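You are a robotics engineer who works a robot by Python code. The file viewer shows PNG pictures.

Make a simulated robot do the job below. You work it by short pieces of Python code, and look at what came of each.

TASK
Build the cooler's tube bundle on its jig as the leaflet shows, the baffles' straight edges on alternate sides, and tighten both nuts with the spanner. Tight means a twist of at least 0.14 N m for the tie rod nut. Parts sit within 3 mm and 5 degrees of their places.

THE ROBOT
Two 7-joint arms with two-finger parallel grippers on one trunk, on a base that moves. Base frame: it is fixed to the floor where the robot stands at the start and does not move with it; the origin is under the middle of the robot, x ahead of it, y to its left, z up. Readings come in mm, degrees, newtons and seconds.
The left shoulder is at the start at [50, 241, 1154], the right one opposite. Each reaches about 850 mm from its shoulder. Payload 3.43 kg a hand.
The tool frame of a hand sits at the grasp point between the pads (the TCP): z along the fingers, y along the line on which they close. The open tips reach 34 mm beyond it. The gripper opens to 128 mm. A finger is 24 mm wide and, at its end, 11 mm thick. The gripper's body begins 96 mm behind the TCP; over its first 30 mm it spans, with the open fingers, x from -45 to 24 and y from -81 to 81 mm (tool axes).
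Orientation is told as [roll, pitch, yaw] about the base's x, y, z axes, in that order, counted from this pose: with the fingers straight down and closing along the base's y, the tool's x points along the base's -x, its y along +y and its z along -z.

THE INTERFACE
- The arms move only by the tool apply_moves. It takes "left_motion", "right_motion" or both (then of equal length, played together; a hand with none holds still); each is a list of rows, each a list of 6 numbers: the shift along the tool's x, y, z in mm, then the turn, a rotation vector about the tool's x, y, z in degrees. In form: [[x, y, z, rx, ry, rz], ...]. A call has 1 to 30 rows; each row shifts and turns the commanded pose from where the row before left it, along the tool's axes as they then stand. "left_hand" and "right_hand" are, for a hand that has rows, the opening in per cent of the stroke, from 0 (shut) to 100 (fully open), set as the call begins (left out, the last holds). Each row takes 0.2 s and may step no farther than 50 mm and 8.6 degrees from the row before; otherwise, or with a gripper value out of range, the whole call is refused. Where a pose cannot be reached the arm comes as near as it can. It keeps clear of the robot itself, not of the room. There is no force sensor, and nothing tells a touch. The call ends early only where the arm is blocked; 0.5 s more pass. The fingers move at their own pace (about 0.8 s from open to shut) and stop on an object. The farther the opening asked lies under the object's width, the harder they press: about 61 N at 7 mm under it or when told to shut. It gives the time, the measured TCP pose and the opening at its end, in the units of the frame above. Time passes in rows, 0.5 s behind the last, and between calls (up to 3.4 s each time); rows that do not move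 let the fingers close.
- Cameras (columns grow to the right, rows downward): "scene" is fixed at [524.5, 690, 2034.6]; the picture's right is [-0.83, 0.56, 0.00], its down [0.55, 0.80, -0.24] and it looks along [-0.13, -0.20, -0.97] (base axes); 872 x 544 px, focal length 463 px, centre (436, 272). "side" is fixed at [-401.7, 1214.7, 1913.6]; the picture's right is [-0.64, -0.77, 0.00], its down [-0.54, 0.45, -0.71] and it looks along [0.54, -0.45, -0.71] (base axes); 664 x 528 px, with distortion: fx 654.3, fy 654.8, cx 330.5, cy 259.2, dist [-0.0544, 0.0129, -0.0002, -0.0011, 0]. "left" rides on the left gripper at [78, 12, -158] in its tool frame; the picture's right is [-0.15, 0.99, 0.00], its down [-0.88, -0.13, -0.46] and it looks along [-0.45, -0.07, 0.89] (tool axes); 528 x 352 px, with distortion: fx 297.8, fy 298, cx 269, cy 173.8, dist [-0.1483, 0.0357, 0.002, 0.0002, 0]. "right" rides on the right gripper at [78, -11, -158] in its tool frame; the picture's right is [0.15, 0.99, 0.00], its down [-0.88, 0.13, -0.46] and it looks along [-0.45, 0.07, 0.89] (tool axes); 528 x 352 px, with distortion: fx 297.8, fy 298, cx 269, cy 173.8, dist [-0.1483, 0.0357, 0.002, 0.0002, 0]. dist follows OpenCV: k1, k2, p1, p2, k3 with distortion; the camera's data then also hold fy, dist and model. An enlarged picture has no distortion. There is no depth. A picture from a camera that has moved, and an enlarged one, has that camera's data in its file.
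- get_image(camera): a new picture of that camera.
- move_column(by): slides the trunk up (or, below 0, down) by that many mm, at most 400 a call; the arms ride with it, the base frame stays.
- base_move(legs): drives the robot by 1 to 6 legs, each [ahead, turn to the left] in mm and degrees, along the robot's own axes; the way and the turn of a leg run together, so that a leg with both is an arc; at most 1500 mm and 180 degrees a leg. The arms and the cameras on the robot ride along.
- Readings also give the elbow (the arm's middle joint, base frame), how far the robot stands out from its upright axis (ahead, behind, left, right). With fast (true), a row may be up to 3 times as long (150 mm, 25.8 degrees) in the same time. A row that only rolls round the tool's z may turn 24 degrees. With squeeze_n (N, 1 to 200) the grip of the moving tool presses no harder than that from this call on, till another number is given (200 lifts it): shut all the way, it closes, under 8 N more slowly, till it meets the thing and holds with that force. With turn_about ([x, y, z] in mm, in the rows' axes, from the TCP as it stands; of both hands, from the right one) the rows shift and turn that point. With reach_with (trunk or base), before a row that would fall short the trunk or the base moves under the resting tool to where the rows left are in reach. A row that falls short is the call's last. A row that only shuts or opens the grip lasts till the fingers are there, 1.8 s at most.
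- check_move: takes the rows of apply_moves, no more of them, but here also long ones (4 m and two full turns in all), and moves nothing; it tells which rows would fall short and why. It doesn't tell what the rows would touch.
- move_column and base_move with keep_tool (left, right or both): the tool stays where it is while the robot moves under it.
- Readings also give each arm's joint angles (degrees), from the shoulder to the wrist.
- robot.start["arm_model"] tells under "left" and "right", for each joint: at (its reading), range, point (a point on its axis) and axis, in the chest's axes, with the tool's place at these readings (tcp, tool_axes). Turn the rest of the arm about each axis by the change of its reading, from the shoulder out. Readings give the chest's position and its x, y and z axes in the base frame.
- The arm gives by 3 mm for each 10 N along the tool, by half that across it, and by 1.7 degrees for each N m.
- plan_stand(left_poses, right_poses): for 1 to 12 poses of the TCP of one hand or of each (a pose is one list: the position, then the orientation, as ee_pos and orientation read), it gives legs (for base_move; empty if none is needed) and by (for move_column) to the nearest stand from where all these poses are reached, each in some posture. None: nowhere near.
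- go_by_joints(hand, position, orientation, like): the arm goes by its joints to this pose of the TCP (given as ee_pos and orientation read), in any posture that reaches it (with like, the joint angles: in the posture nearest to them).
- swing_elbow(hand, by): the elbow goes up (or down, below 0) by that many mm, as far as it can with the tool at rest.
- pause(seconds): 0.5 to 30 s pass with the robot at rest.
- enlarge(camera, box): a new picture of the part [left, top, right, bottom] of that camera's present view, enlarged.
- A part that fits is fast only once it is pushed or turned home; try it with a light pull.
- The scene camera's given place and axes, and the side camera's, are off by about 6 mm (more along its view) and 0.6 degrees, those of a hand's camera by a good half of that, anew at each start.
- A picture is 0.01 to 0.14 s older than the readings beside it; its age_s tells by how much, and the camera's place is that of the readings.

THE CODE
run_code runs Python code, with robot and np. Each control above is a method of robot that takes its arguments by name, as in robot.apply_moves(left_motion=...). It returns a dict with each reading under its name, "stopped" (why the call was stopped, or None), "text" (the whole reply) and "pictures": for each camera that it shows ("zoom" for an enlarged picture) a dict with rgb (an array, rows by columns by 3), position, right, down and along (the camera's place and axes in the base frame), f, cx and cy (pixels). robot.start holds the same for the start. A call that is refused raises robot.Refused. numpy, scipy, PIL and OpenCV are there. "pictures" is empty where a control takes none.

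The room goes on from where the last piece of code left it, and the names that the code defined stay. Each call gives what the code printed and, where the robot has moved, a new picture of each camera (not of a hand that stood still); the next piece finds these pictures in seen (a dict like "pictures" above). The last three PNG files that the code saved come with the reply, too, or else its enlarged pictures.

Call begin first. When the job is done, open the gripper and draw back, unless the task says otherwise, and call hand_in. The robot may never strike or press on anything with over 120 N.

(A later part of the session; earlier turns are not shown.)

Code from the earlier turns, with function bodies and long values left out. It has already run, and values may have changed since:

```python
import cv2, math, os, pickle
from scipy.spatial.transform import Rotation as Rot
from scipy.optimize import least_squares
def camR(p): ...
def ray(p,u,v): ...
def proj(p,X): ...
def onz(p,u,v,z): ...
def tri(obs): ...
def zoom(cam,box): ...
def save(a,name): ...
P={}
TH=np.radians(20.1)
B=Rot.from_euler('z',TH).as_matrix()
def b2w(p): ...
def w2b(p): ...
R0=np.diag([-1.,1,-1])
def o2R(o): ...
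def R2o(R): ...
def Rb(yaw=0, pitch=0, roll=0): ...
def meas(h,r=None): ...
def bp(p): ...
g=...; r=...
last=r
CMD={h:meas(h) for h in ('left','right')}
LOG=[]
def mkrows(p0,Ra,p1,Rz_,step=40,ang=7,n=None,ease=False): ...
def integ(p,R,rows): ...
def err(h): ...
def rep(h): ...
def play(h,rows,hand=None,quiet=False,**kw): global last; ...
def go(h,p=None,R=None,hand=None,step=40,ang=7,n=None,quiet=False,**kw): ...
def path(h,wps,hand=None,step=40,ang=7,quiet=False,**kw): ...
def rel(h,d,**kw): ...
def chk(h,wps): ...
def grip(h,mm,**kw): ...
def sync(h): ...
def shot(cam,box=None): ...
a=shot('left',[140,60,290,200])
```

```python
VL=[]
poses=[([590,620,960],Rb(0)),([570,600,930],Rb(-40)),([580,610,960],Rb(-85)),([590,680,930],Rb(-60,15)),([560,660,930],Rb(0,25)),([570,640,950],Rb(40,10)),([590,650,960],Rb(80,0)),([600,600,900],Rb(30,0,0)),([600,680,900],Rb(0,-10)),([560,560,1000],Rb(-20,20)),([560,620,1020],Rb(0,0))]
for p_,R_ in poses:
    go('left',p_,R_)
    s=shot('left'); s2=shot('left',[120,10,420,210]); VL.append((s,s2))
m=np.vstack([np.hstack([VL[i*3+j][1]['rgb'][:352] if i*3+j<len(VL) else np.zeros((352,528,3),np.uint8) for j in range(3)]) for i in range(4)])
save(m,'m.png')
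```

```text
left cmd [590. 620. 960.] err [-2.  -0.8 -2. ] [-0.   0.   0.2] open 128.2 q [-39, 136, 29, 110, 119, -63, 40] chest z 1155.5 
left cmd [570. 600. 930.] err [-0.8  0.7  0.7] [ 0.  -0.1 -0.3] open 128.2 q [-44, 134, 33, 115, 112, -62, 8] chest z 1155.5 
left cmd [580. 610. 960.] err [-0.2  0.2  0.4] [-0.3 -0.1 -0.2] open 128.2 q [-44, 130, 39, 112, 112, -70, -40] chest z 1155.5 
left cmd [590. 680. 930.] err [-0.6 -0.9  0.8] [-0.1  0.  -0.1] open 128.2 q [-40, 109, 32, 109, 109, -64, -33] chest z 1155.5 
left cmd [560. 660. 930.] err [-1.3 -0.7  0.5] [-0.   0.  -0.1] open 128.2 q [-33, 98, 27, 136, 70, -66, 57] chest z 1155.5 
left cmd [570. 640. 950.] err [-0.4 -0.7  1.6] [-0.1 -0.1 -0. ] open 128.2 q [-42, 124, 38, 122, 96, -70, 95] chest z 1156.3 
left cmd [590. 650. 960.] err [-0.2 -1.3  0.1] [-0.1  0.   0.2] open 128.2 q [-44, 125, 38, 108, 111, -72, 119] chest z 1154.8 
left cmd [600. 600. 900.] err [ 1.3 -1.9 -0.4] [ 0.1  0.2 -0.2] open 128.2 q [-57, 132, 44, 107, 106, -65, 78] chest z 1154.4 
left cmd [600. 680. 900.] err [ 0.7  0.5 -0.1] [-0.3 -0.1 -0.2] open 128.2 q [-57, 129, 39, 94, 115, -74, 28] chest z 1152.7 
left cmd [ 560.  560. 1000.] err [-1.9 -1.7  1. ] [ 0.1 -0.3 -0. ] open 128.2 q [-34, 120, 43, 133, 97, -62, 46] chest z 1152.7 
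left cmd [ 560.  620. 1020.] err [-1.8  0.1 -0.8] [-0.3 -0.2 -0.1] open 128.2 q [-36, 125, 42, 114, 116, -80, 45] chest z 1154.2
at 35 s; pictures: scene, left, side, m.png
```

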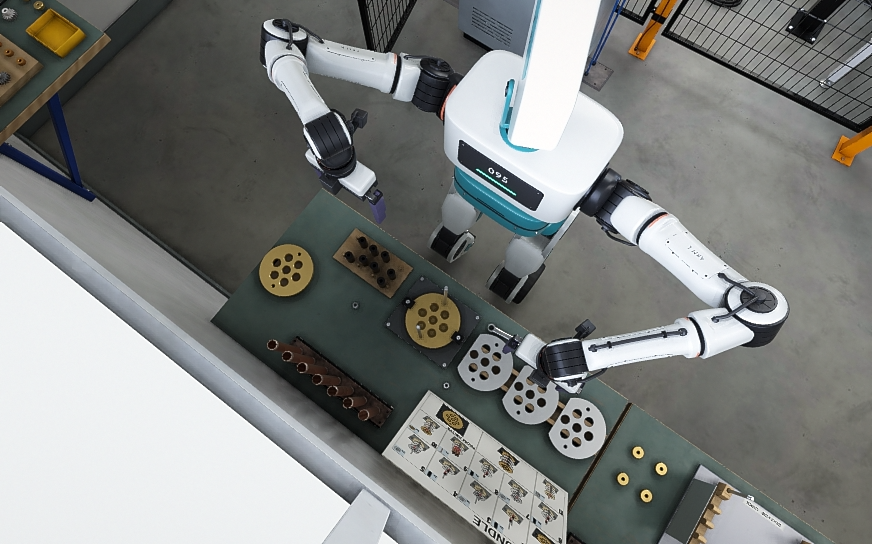

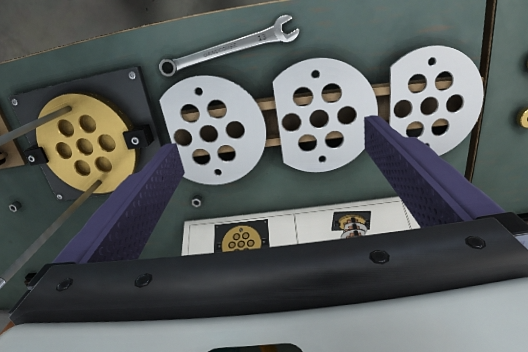

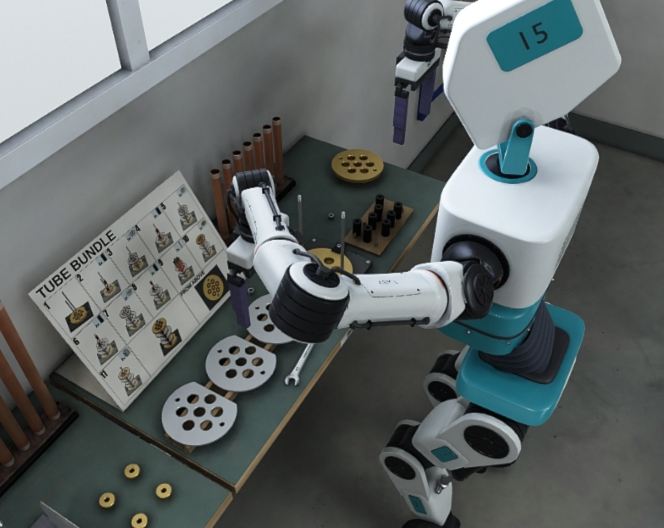

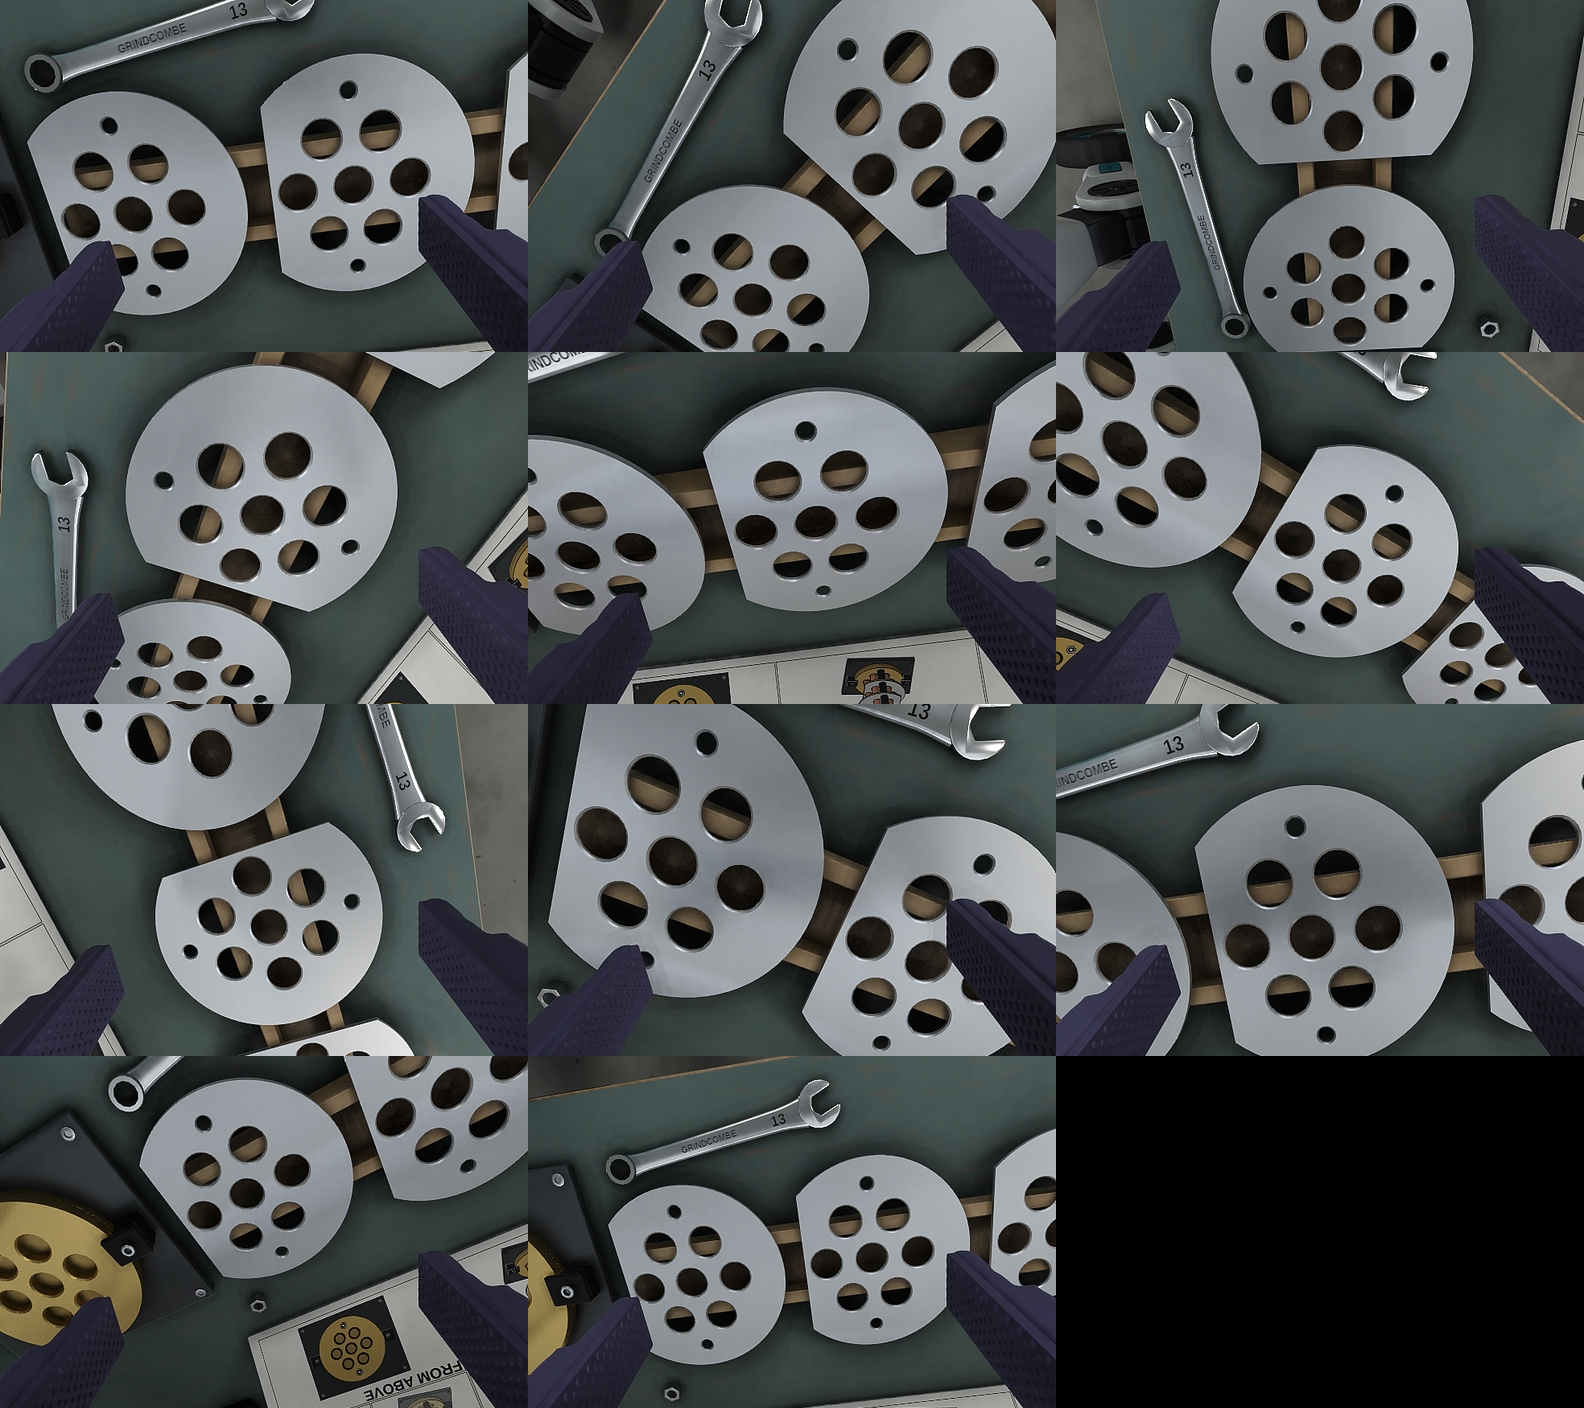

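```python
from scipy.ndimage import map_coordinates, gaussian_filter1d, gaussian_filter
def samp(p,X,ch=None,img=None):
    uv=proj(p,X.reshape(-1,3)); 
    im=img if img is not None else (p['rgb'][...,ch].astype(float) if ch is not None else p['rgb'].astype(float).mean(2))
    return map_coordinates(im,[uv[:,1],uv[:,0]],order=1,cval=np.nan).reshape(X.shape[:-1])
def rect(p,c,half,z,s=4):
    # top view: up = +u, left = +v
    hu,hv=(half,half) if np.isscalar(half) else half
    uu=c[0]+hu-np.arange(int(2*hu*s)+1)/s; vv=c[1]+hv-np.arange(int(2*hv*s)+1)/s
    U,V=np.meshgrid(uu,vv,indexing='ij'); uv=proj(p,np.stack([U,V,np.full_like(U,z)],-1).reshape(-1,3)).reshape(U.shape+(2,)).astype(np.float32)
    return cv2.remap(p['rgb'],uv[...,0],uv[...,1],cv2.INTER_CUBIC)
def circ(p,c,r,w,sign,ch=None,n=72,Rm=np.eye(3),ming=4,img=None,fixr=False,sig=0.3,angs=None,tol=0.35):
    # edge points of a circle; sign +1: brighter outside
    th=np.linspace(0,2*np.pi,n,endpoint=False) if angs is None else np.radians(angs); n=len(th)
    rr=np.arange(max(r-w,0.1),r+w,0.1)
    D=np.stack([np.cos(th),np.sin(th),0*th],1)@Rm.T
    X=np.array(c,float)+D[:,None,:]*rr[None,:,None]
    I=samp(p,X,ch,img); ok=~np.isnan(I).any(1); I=np.nan_to_num(I)
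    G=gaussian_filter1d(I,sig*10,axis=1,order=1,mode='nearest')*10; G=G*sign if sign else np.abs(G)
    k=G.argmax(1); ok&=(G.max(1)>ming)&(k>0)&(k<len(rr)-1)
    if ok.sum()<8: return None
    q=(np.stack([np.cos(th),np.sin(th)],1)*rr[k][:,None])[ok]
    f=lambda x:np.linalg.norm(q-x[:2],axis=1)-(r if fixr else x[2])
    x=least_squares(f,[0,0,r],loss='soft_l1',f_scale=0.3).x
    x=least_squares(f,x,loss='cauchy',f_scale=tol/2).x
    inl=np.abs(f(x))<tol
    return dict(c=np.array(c,float)+Rm@np.array([x[0],x[1],0]),r=x[2],q=inl.sum()/n,pts=np.array(c,float)+np.c_[q,0*q[:,0]][inl]@Rm.T)
def holes(pitch=34,rod=54.5):
    return np.array([[0,0]]+[[pitch*np.cos(a),pitch*np.sin(a)] for a in np.radians(np.arange(30,390,60))]+[[-rod,0],[rod,0]])
ims=[rect(VL[i][0],(605,605),(90,160),810,2) for i in (0,2,4,6)]
save(np.vstack([np.hstack(ims[:2]),np.hstack(ims[2:])]),'m.png')
for i in (0,2,4,6):
  for bc in ([605,535],[605,674]):
    o=circ(VL[i][1],bc+[810],12,6,1,2); print(i,o and (o['c'],o['r'],o['q']))
```

```text
0 (array([605.73, 536.97, 810.  ]), np.float64(11.5211135040732), np.float64(0.1388888888888889))
0 (array([606.91, 672.68, 810.  ]), np.float64(11.472366494387076), np.float64(0.125))
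2 (array([606.8 , 536.26, 810.  ]), np.float64(12.712945105573883), np.float64(0.08333333333333333))
2 (array([597.19, 675.04, 810.  ]), np.float64(11.947552900179996), np.float64(0.5277777777777778))
4 (array([603.74, 528.34, 810.  ]), np.float64(11.179449224068136), np.float64(0.4305555555555556))
4 (array([604.32, 675.07, 810.  ]), np.float64(11.653178998024567), np.float64(0.625))
6 (array([610.47, 543.15, 810.  ]), np.float64(7.993701599142764), np.float64(0.06944444444444445))
6 (array([608.8 , 673.68, 810.  ]), np.float64(13.077678706650337), np.float64(0.1527777777777778))
at 35 s; pictures: m.png
```

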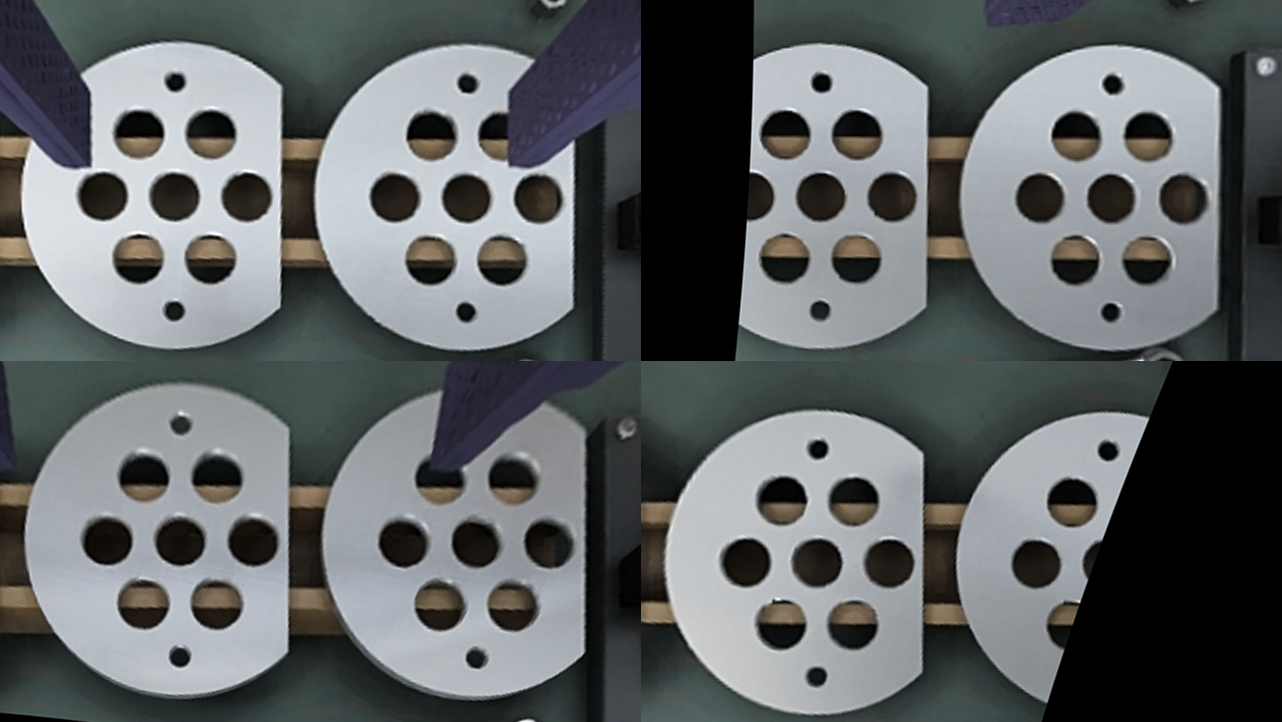

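```python
def blobs(p,c,half,z,s=3,thr=None):
    im=rect(p,c,half,z,s); hu,hv=half
    bl=im[...,2].astype(float); m=(bl<75).astype(np.uint8)
    n,lab,st,ce=cv2.connectedComponentsWithStats(m)
    out=[]
    for i in range(1,n):
        A=st[i,4]/s/s; w,h=st[i,2]/s,st[i,3]/s
        if 0.8<w/h<1.25 and 0.7<A/(w*h)<0.86 and (19<w<28 or 6<w<12):
            out.append([c[0]+hu-ce[i,1]/s,c[1]+hv-ce[i,0]/s,w])
    return np.array(out)
BC=np.array([[600,535],[600,674],[600,813.]])
H=holes()
model=np.vstack([b+H for b in BC])
obs=[]
for i,(s,s2) in enumerate(VL):
    bb=blobs(s,(600,674),(90,230),822)
    for x,y,w in bb:
        d=np.linalg.norm(model-[x,y],axis=1); k=d.argmin()
        if d[k]<14 and ((k%9>=7)==(w<15)): obs.append((i,k,proj(s,[x,y,822])[0]))
print(len(obs),np.bincount([o[0] for o in obs]))
def corr(p,x):
    # correct camera by offset x (in camera axes): 3 shift, 3 rot(deg)
    q=dict(p); R=camR(p).T
    q['position']=p['position']+R@x[:3]; R2=R@Rot.from_rotvec(np.radians(x[3:6])).as_matrix()
    q['right'],q['down'],q['along']=R2.T; return q
def r2(a): a=np.radians(a); return np.array([[np.cos(a),-np.sin(a)],[np.sin(a),np.cos(a)]])
def mk(x):
    H=holes(x[0],x[1]); return np.vstack([np.c_[x[3+3*j:5+3*j]+H@r2(x[5+3*j]).T,np.full(9,x[2])] for j in range(3)])
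def res(x):
    M=mk(x[6:18]); out=[]
    for i in range(len(VL)):
        q=corr(corr(VL[i][0],x[18+6*i:24+6*i]),x[:6]); o=[a for a in obs if a[0]==i]
        out.append(((proj(q,M[[a[1] for a in o]])-np.array([a[2] for a in o]))/0.3).ravel())
        out.append(x[18+6*i:24+6*i]/np.array([.8,.8,.8,.15,.15,.15]))
    out.append(x[:6]/np.array([4,4,4,.5,.5,.5]))
    return np.concatenate(out)
x0=np.r_[np.zeros(6),34,54.5,822,600,535,0,600,674,0,600,813,0,np.zeros(6*len(VL))]
S=least_squares(res,x0,loss='soft_l1'); x=S.x
print(x[:6],x[6:18]); print(x[18:].reshape(-1,6)); print(np.std(S.fun)); print(np.sqrt(np.diag(np.linalg.inv(S.jac.T@S.jac)))[:18])
```

```text
132 [15 10  9 10 16 12 11 10 16  9 14]
[ 0.07  1.76  3.04  0.07 -0.2  -0.22] [ 33.9   53.84 824.63 594.34 536.02  -0.15 594.76 673.59  -0.2  595.22 811.23  -0.22]
[[ 0.01  0.08  0.89 -0.02  0.02  0.03]
 [-0.26  0.73 -0.4  -0.07 -0.01 -0.09]
 [ 0.1   0.06 -0.25 -0.01  0.04 -0.05]
 [-0.12  0.1   0.3   0.   -0.01 -0.01]
 [ 0.18 -0.94  0.71  0.01  0.02 -0.  ]
 [ 0.48  0.3  -0.33 -0.03  0.07  0.09]
 [-0.03  0.17 -0.58 -0.01 -0.02 -0.02]
 [ 0.    0.66  0.66 -0.06 -0.05 -0.  ]
 [-0.34 -0.54 -0.17  0.06 -0.02  0.05]
 [ 0.02 -0.5   0.25  0.05 -0.09 -0.02]
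 [-0.02 -0.19 -0.69  0.07  0.03  0.01]]
0.3335283784867484
[0.72 1.21 2.25 0.1  0.16 0.23 0.22 0.34 2.04 0.68 0.8  0.27 0.54 0.56 0.27 0.96 1.23 0.27]
at 35 s; pictures: none, as the robot has not moved
```

```python
XL=x[:6].copy()
FL={}
for mm in (128,60,20,0):
    grip('left',mm); robot.pause(seconds=0.5)
    last=robot.pause(seconds=0.5)
    FL[mm]=(shot('left',[140,90,400,263]),last['left_opening'])
m=np.vstack([np.hstack([FL[128][0]['rgb'],FL[60][0]['rgb']]),np.hstack([FL[20][0]['rgb'],FL[0][0]['rgb']])])
m=(255*(m/255.)**0.7).astype(np.uint8)
save(cv2.resize(m,None,fx=1.5,fy=1.5,interpolation=cv2.INTER_CUBIC),'m.png'); print([v[1] for v in FL.values()],FL[0][0]['rgb'].shape)
```

```text
left cmd [ 560.  620. 1020.] err [-1.5 -0.1 -0.8] [-0.3 -0.3 -0.1] open 128.2 q [-36, 125, 42, 114, 116, -80, 45] chest z 1154.2 
left cmd [ 560.  620. 1020.] err [-1.6 -0.2 -0.8] [-0.1 -0.2 -0.2] open 60.0 q [-36, 125, 42, 114, 116, -80, 45] chest z 1154.2 
left cmd [ 560.  620. 1020.] err [-1.6 -0.2 -0.7] [ 0.1 -0.1 -0.3] open 20.1 q [-36, 125, 42, 114, 116, -80, 45] chest z 1154.2 
left cmd [ 560.  620. 1020.] err [-1.6 -0.2 -0.7] [-0.  -0.1 -0.1] open 0.1 q [-36, 125, 42, 114, 116, -80, 45] chest z 1154.2 
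[128.2, 60.0, 20.1, 0.1] (354, 528, 3)
at 41 s; pictures: scene, left, side, m.png
```

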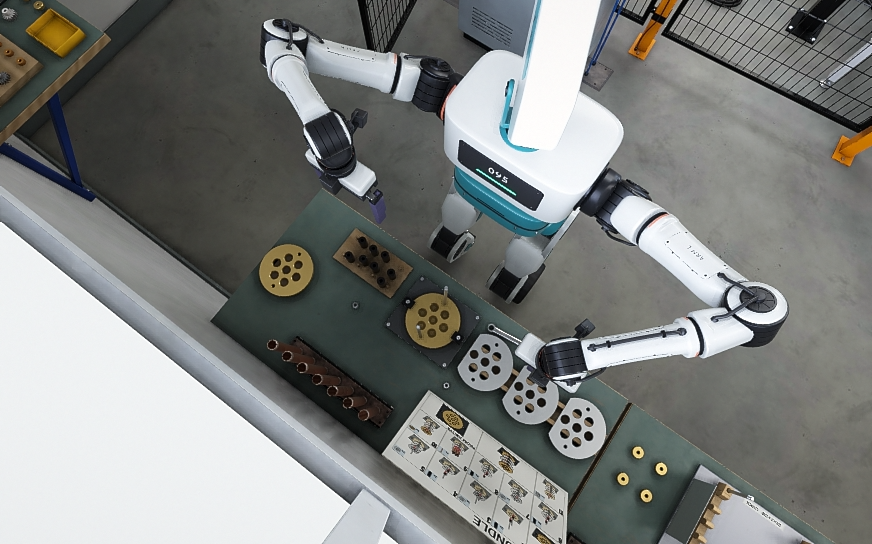

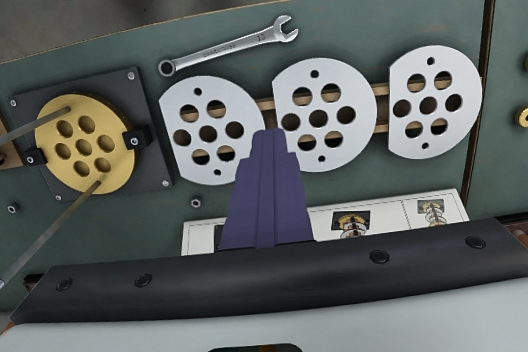

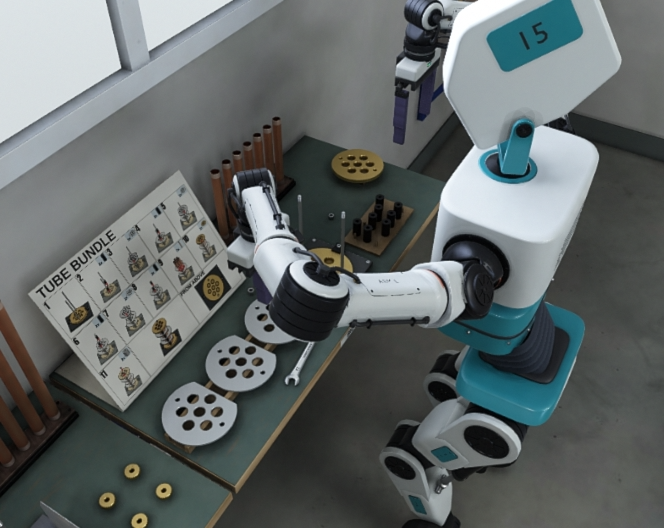

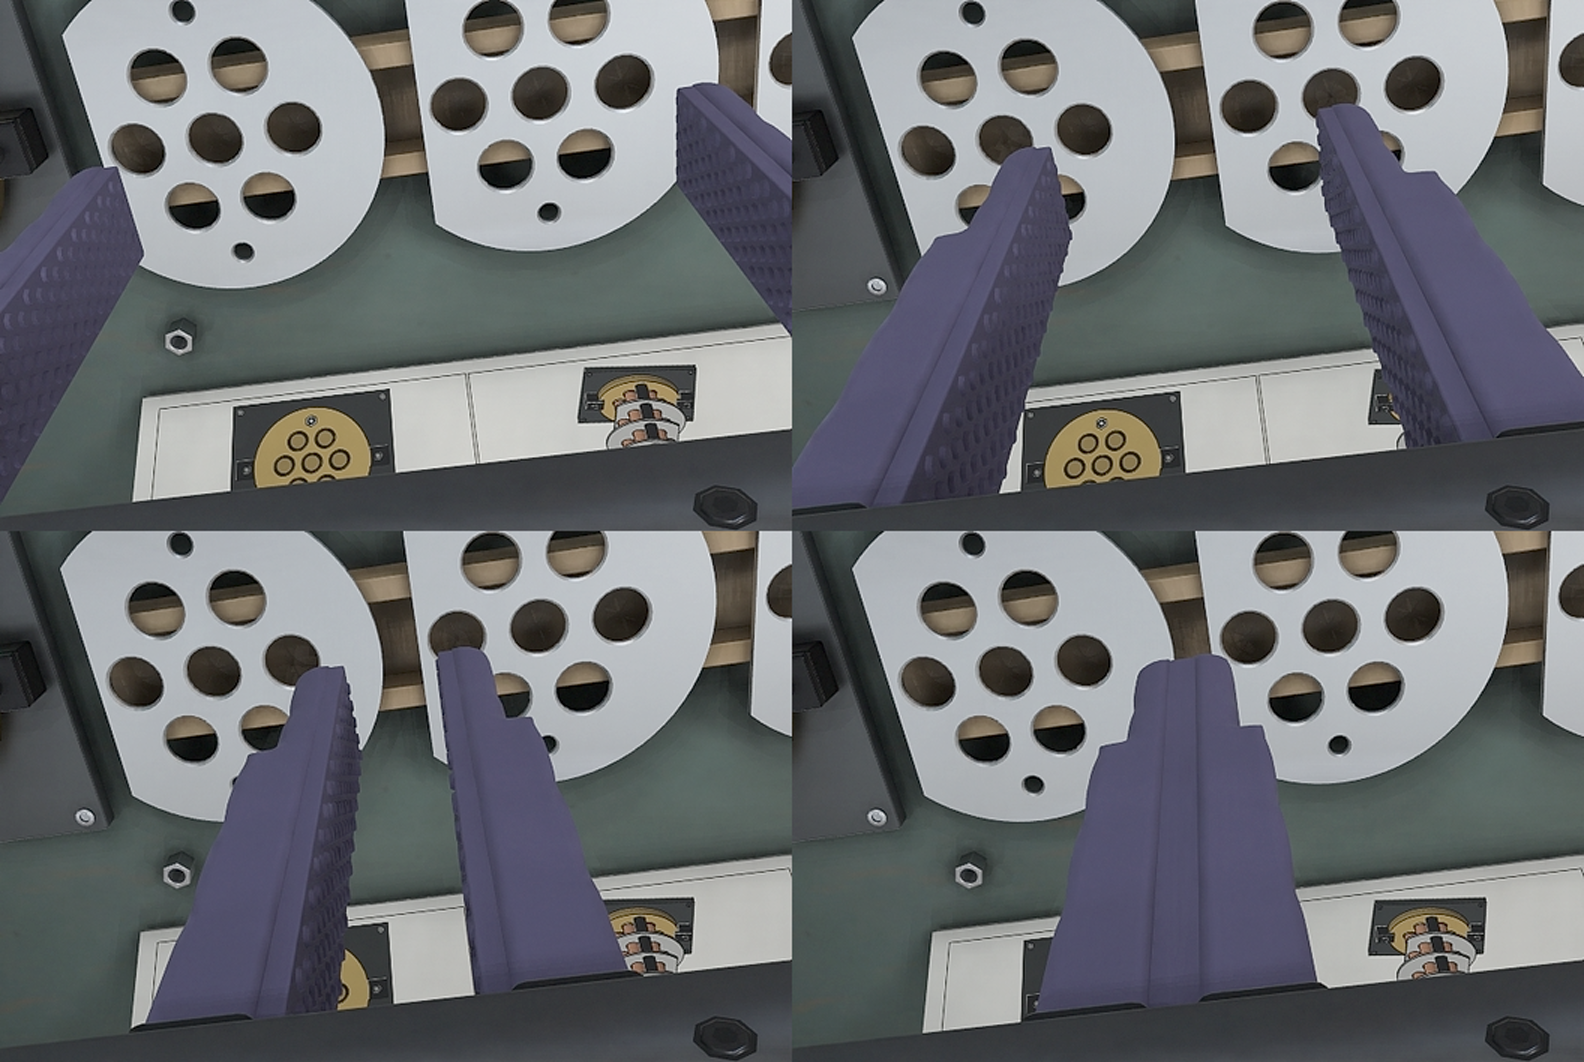

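```python
def mount(views):
    ts=[];Rs=[]
    for s in views:
        t,R=s['tool']; ts.append(R.T@(s['position']-t)); Rs.append(R.T@camR(s).T)
    print(np.mean(ts,0),np.std(ts,0)); return np.mean(ts,0),Rot.from_matrix(np.array(Rs)).mean().as_matrix()
MT={}; MT['left']=mount([v[0] for v in VL]); print(MT['left'][1].T.round(4).tolist())
def toolcam(p,h,x):
    q=dict(p); q['position']=MT[h][0]; q['right'],q['down'],q['along']=MT[h][1].T; return corr(q,x)
q=toolcam(FL[128][0],'left',XL)
print('cam',q['position'])
for (u,v),y in (((116,167),-64.1),((143,255),-64.1),((677,88),64.1),((677,180),64.1)):
    o,d=ray(q,(u+.5)/1.5-.5,(v+.5)/1.5-.5); print(o+d*(y-o[1])/d[1], o+d*(34-o[2])/d[2])
for mm,pp in ((60,[(1050-792,148),(1317-792,108)]),(20,[(344,667-531),(437,652-531)]),(0,[(1183-792,659-531)])):
    for (u,v) in pp:
        o,d=ray(q,(u+.5)/1.5-.5,(v+.5)/1.5-.5); print(mm,o+d*(34-o[2])/d[2])
# true tool pose from BA vs cmd / reading
for i,(s,_) in enumerate(VL):
    qq=corr(s,x[18+6*i:24+6*i]); Rt=camR(qq).T@MT['left'][1].T; tt=qq['position']-Rt@MT['left'][0]
    print(tt-s['cmd'][0],tt-s['tool'][0],np.degrees(Rot.from_matrix(Rt@s['cmd'][1].T).as_rotvec()),np.degrees(Rot.from_matrix(Rt@s['tool'][1].T).as_rotvec()))
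```

```text
[  77.42   11.75 -158.63] [0.79 0.86 1.07]
[[-0.1461, 0.9893, 0.0002], [-0.8807, -0.13, -0.4555], [-0.4505, -0.0667, 0.8903]]
cam [  74.49   11.39 -156.72]
[ 11.52 -64.1   33.3 ] [ 11.28 -64.38  34.  ]
[-11.66 -64.1   33.16] [-12.04 -64.43  34.  ]
[13.17 64.1  29.34] [11.63 65.42 34.  ]
[-8.52 64.1  29.16] [-10.68  65.47  34.  ]
60 [ 11.14 -30.42  34.  ]
60 [11.87 31.46 34.  ]
20 [ 11.17 -10.21  34.  ]
20 [11.67 11.39 34.  ]
0 [11.52  0.77 34.  ]
[-2.06  0.08 -2.05] [-0.08  0.85 -0.05] [-0.05 -0.01  0.16] [-0.05 -0.01 -0.04]
[-0.06  0.45 -0.07] [ 0.75 -0.22 -0.77] [-0.06 -0.14 -0.32] [-0.07  0.   -0.02]
[-0.57 -0.14  1.37] [-0.38 -0.34  0.97] [-0.33 -0.05 -0.13] [-0.04  0.07  0.07]
[-0.7  -0.24  0.82] [-0.08  0.65  0.02] [-0.04  0.01 -0.08] [ 0.09 -0.02  0.04]
[-1.38 -1.25  1.1 ] [-0.1 -0.6  0.6] [-0.07  0.05 -0.05] [-0.07  0.05  0.05]
[-0.04 -1.25  0.79] [ 0.37 -0.55 -0.81] [ 0.   -0.01 -0.03] [ 0.08  0.06 -0.01]
[ 0.09 -0.29  0.15] [0.33 0.98 0.05] [-0.07  0.06  0.05] [ 0.03  0.04 -0.15]
[ 0.2  -0.86 -0.34] [-1.06  1.04  0.06] [ 0.12  0.14 -0.11] [-0.01 -0.04  0.09]
[-0.66 -0.64  0.3 ] [-1.41 -1.14  0.4 ] [-0.22 -0.12 -0.25] [ 0.08 -0.02 -0.  ]
[-1.96 -1.63  1.58] [-0.02  0.05  0.58] [ 0.03 -0.31 -0.08] [-0.05  0.04 -0.05]
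[-1.37  0.15 -2.13] [ 0.42  0.02 -1.33] [-0.31 -0.15 -0.1 ] [-0.01  0.05  0.  ]
at 41 s; pictures: none, as the robot has not moved
```

```python
go('left',[500,680,1080],Rb(),hand=100)
VR=[]
poses=[([640,20,990],Rb(0)),([680,-30,930],Rb(-30)),([650,-10,960],Rb(-75)),([650,-20,950],Rb(-40,20)),([640,0,950],Rb(0,25)),([660,-20,940],Rb(40,10)),([650,20,960],Rb(80,0)),([560,130,930],Rb(45,0,0)),([560,130,920],Rb(0,-10)),([550,120,940],Rb(-40,15)),([560,150,1020],Rb(0,0))]
for p_,R_ in poses:
    go('right',p_,R_)
    s=shot('right'); s2=shot('right',[120,10,420,210]); VR.append((s,s2))
m=np.vstack([np.hstack([VR[i*3+j][0]['rgb'][:352] if i*3+j<len(VR) else np.zeros((352,528,3),np.uint8) for j in range(3)]) for i in range(4)])
save(m,'m.png')
```

```text
left cmd [ 500.  680. 1080.] err [ 0.8 -0.2  1.1] [-0.2 -0.5 -0.3] open 127.9 q [-17, 110, 40, 118, 117, -99, 41] chest z 1154.2 
right cmd [640.  20. 990.] err [-0.3 -0.3 -1.7] [ 0.   0.2 -0.1] open 128.0 q [105, 53, -98, 93, -81, 94, -142] chest z 1153.0 
right cmd [680. -30. 930.] err [-0.5 -1.  -0.1] [ 0.   0.2 -0.2] open 128.0 q [98, 52, -101, 80, -84, 87, -124] chest z 1153.0 
right cmd [650. -10. 960.] err [-0.6 -0.2  1.1] [-0.3 -0.2 -0.2] open 128.0 q [103, 55, -100, 90, -83, 90, -72] chest z 1154.3 
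right cmd [650. -20. 950.] err [-0.4  2.2  0.8] [-0.  -0.   0.1] open 128.0 q [106, 59, -106, 108, -103, 84, -92] chest z 1150.5 
right cmd [640.  -0. 950.] err [-0.8  1.1  1.9] [ 0.2 -0.1 -0. ] open 128.0 q [105, 71, -105, 118, -105, 69, -131] chest z 1154.6 
right cmd [660. -20. 940.] err [-7.3  6.1  3.4] [  1.3  -4.4 -12.8] open 128.0 q [99, 66, -99, 102, -90, 75, -173] chest z 1157.9 
right cmd [650.  20. 960.] err [  1.5 -30.  -16.2] [ 11.  -10.4 -51.5] open 128.0 q [99, 66, -99, 103, -90, 75, -172] chest z 1157.9 
right cmd [560. 130. 930.] err [126.    0.3   2.2] [ 10.9 -10.5 -51.3] open 128.0 q [96, 44, -98, 98, -94, 73, -120] chest z 1161.6 
right cmd [560. 130. 920.] err [129.7   0.5   3.8] [ 11.  -10.2 -51.3] open 128.0 q [94, 45, -96, 90, -82, 72, -86] chest z 1156.3 
right cmd [550. 120. 940.] err [120.9  11.7   0.9] [ 10.6 -10.4 -51.3] open 128.0 q [101, 35, -104, 99, -98, 85, -24] chest z 1160.0 
right cmd [ 560.  150. 1020.] err [123.  -15.    5.7] [ 10.5 -10.1 -51.3] open 128.0 q [105, 43, -94, 96, -86, 83, -76] chest z 1160.0
at 62 s; pictures: scene, right, left, side, m.png
```

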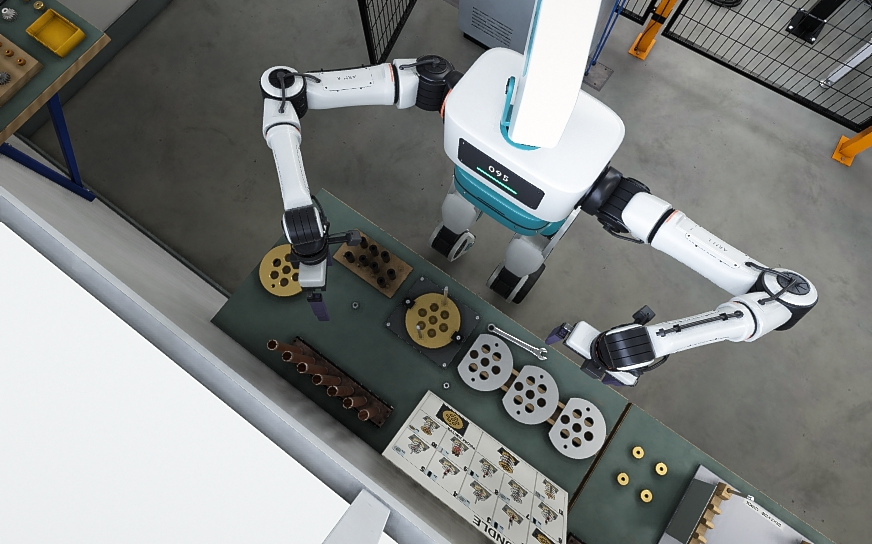

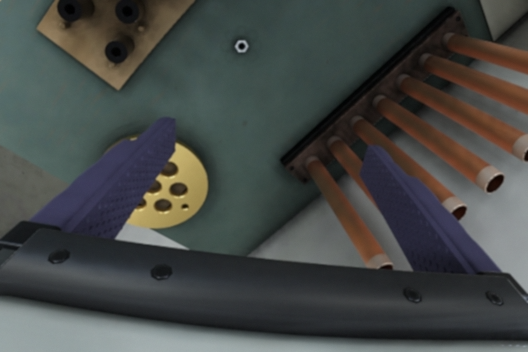

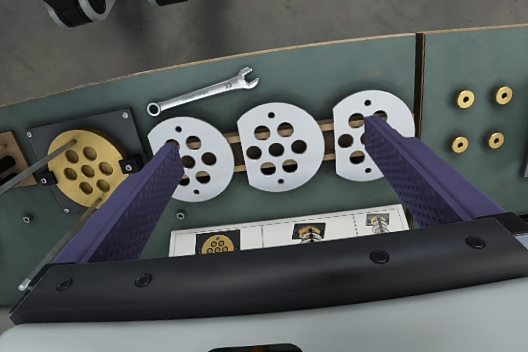

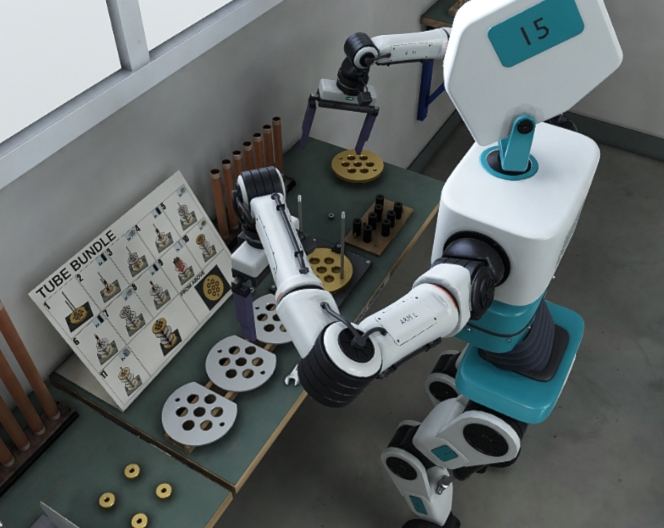

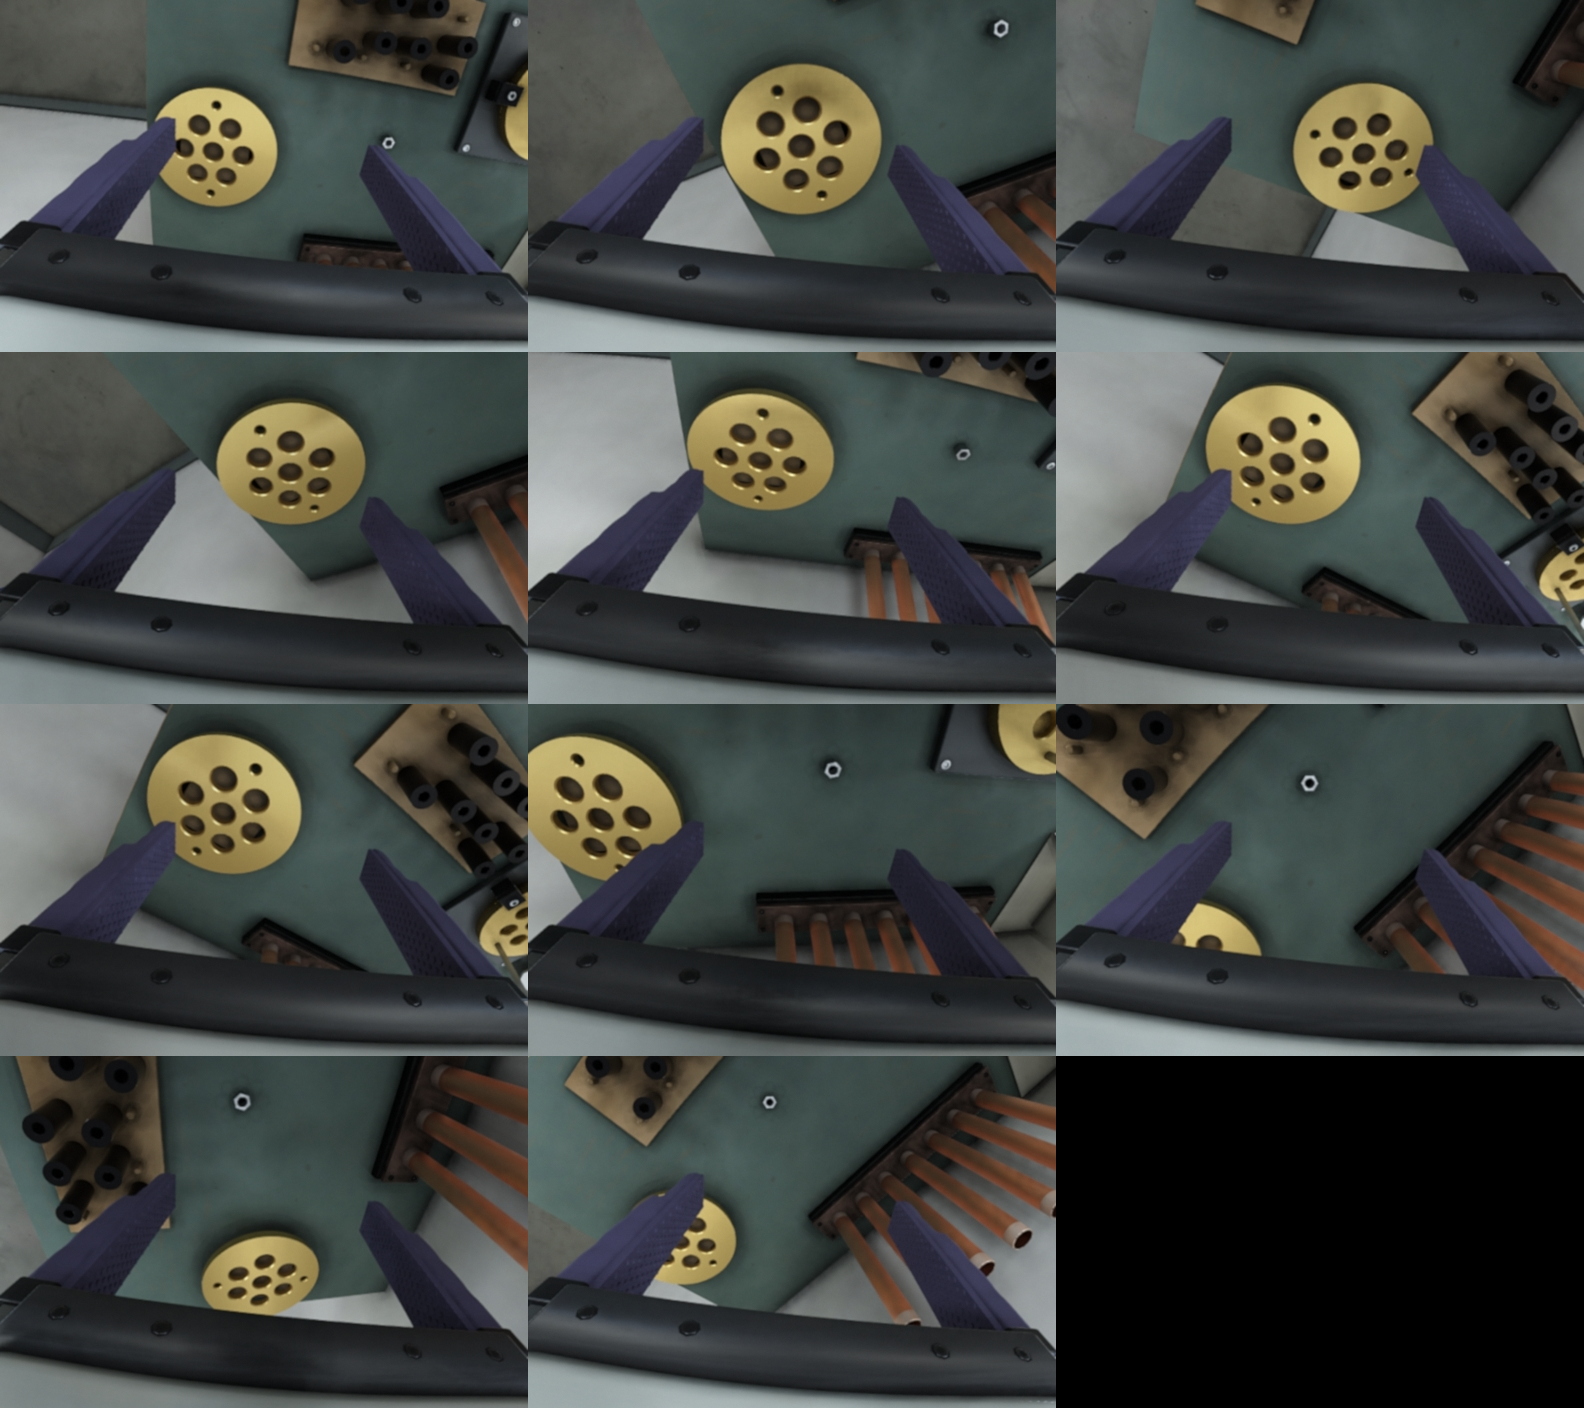

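```python
def play(h,rows,hand=None,quiet=False,tol=(5,2.5),check=True,**kw):
    global last
    for i in range(0,len(rows),30):
        ch=rows[i:i+30]; a={h+'_motion':ch}
        if check and np.abs(ch).sum()>10:
            t=robot.check_move(**a)['text']
            if 'every row is in reach' not in t: print(t); raise RuntimeError('reach')
        if hand is not None: a[h+'_hand']=hand
        last=robot.apply_moves(**a,**kw)
        CMD[h]=integ(*CMD[h],ch); LOG.append((h,CMD[h],meas(h),last[h+'_joint angles']))
        e,an=err(h)
        head=last['text'].split('time_s')[0].strip()
        if head: print('>>',head)
        if last['stopped'] or np.linalg.norm(e)>tol[0] or np.linalg.norm(an)>tol[1]:
            rep(h); print(last['text'][-300:]); CMD[h]=meas(h); raise RuntimeError('stopped/off: '+str(last['stopped']))
    if not quiet: rep(h)
    return last
sync('right')
go('right',[560,130,1020],Rb(-10))
for p_,R_ in [([560,130,930],Rb(0,0)),([560,130,930],Rb(-60,0)),([545,130,930],Rb(-20,20))]:
    go('right',p_,R_)
    s=shot('right'); s2=shot('right',[120,10,420,210]); VR.append((s,s2))
go('right',[690,-40,900],Rb(-10))
FR={}
for mm in (128,20,0):
    grip('right',mm); last=robot.pause(seconds=0.5)
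    FR[mm]=(shot('right',[140,90,400,263]),last['right_opening'])
m=np.vstack([np.hstack([FR[128][0]['rgb'],FR[20][0]['rgb']]),np.hstack([FR[0][0]['rgb'],VR[-3][1]['rgb']])])
m=(255*(m/255.)**0.7).astype(np.uint8)
save(cv2.resize(m,None,fx=1.5,fy=1.5,interpolation=cv2.INTER_CUBIC),'m.png')
```

```text
right cmd [ 560.  130. 1020.] err [-1.1  0.2  1.2] [ 0.1 -0.3  0. ] open 128.0 q [106, 48, -91, 113, -76, 96, -106] chest z 1160.0 
right cmd [560. 130. 930.] err [-2.   1.2  1. ] [ 0.1 -0.   0. ] open 128.0 q [95, 49, -95, 116, -87, 88, -114] chest z 1160.0 
right cmd [560. 130. 930.] err [-1.3 -0.1  0.3] [ 0.1 -0.4 -0.2] open 128.0 q [95, 49, -95, 116, -88, 87, -54] chest z 1162.5 
right cmd [545. 130. 930.] err [-0.7  0.1 -0.4] [ 0.3 -0.6 -0. ] open 128.0 q [98, 49, -101, 135, -110, 88, -74] chest z 1162.0 
right cmd [690. -40. 900.] err [-0.3  0.7 -2.7] [ 0.1 -0.2 -0.1] open 128.0 q [93, 51, -99, 76, -87, 84, -146] chest z 1155.7 
right cmd [690. -40. 900.] err [-1.2  0.3 -0.6] [ 0.  -0.4 -0.1] open 128.0 q [93, 51, -99, 76, -87, 84, -146] chest z 1155.7 
right cmd [690. -40. 900.] err [-1.2  0.2 -0.5] [ 0.  -0.5 -0.1] open 19.6 q [93, 51, -99, 76, -87, 84, -146] chest z 1155.7 
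right cmd [690. -40. 900.] err [-1.2  0.3 -0.5] [ 0.  -0.5 -0.1] open 0.1 q [93, 51, -99, 76, -87, 84, -146] chest z 1155.7
at 76 s; pictures: scene, right, side, m.png
```

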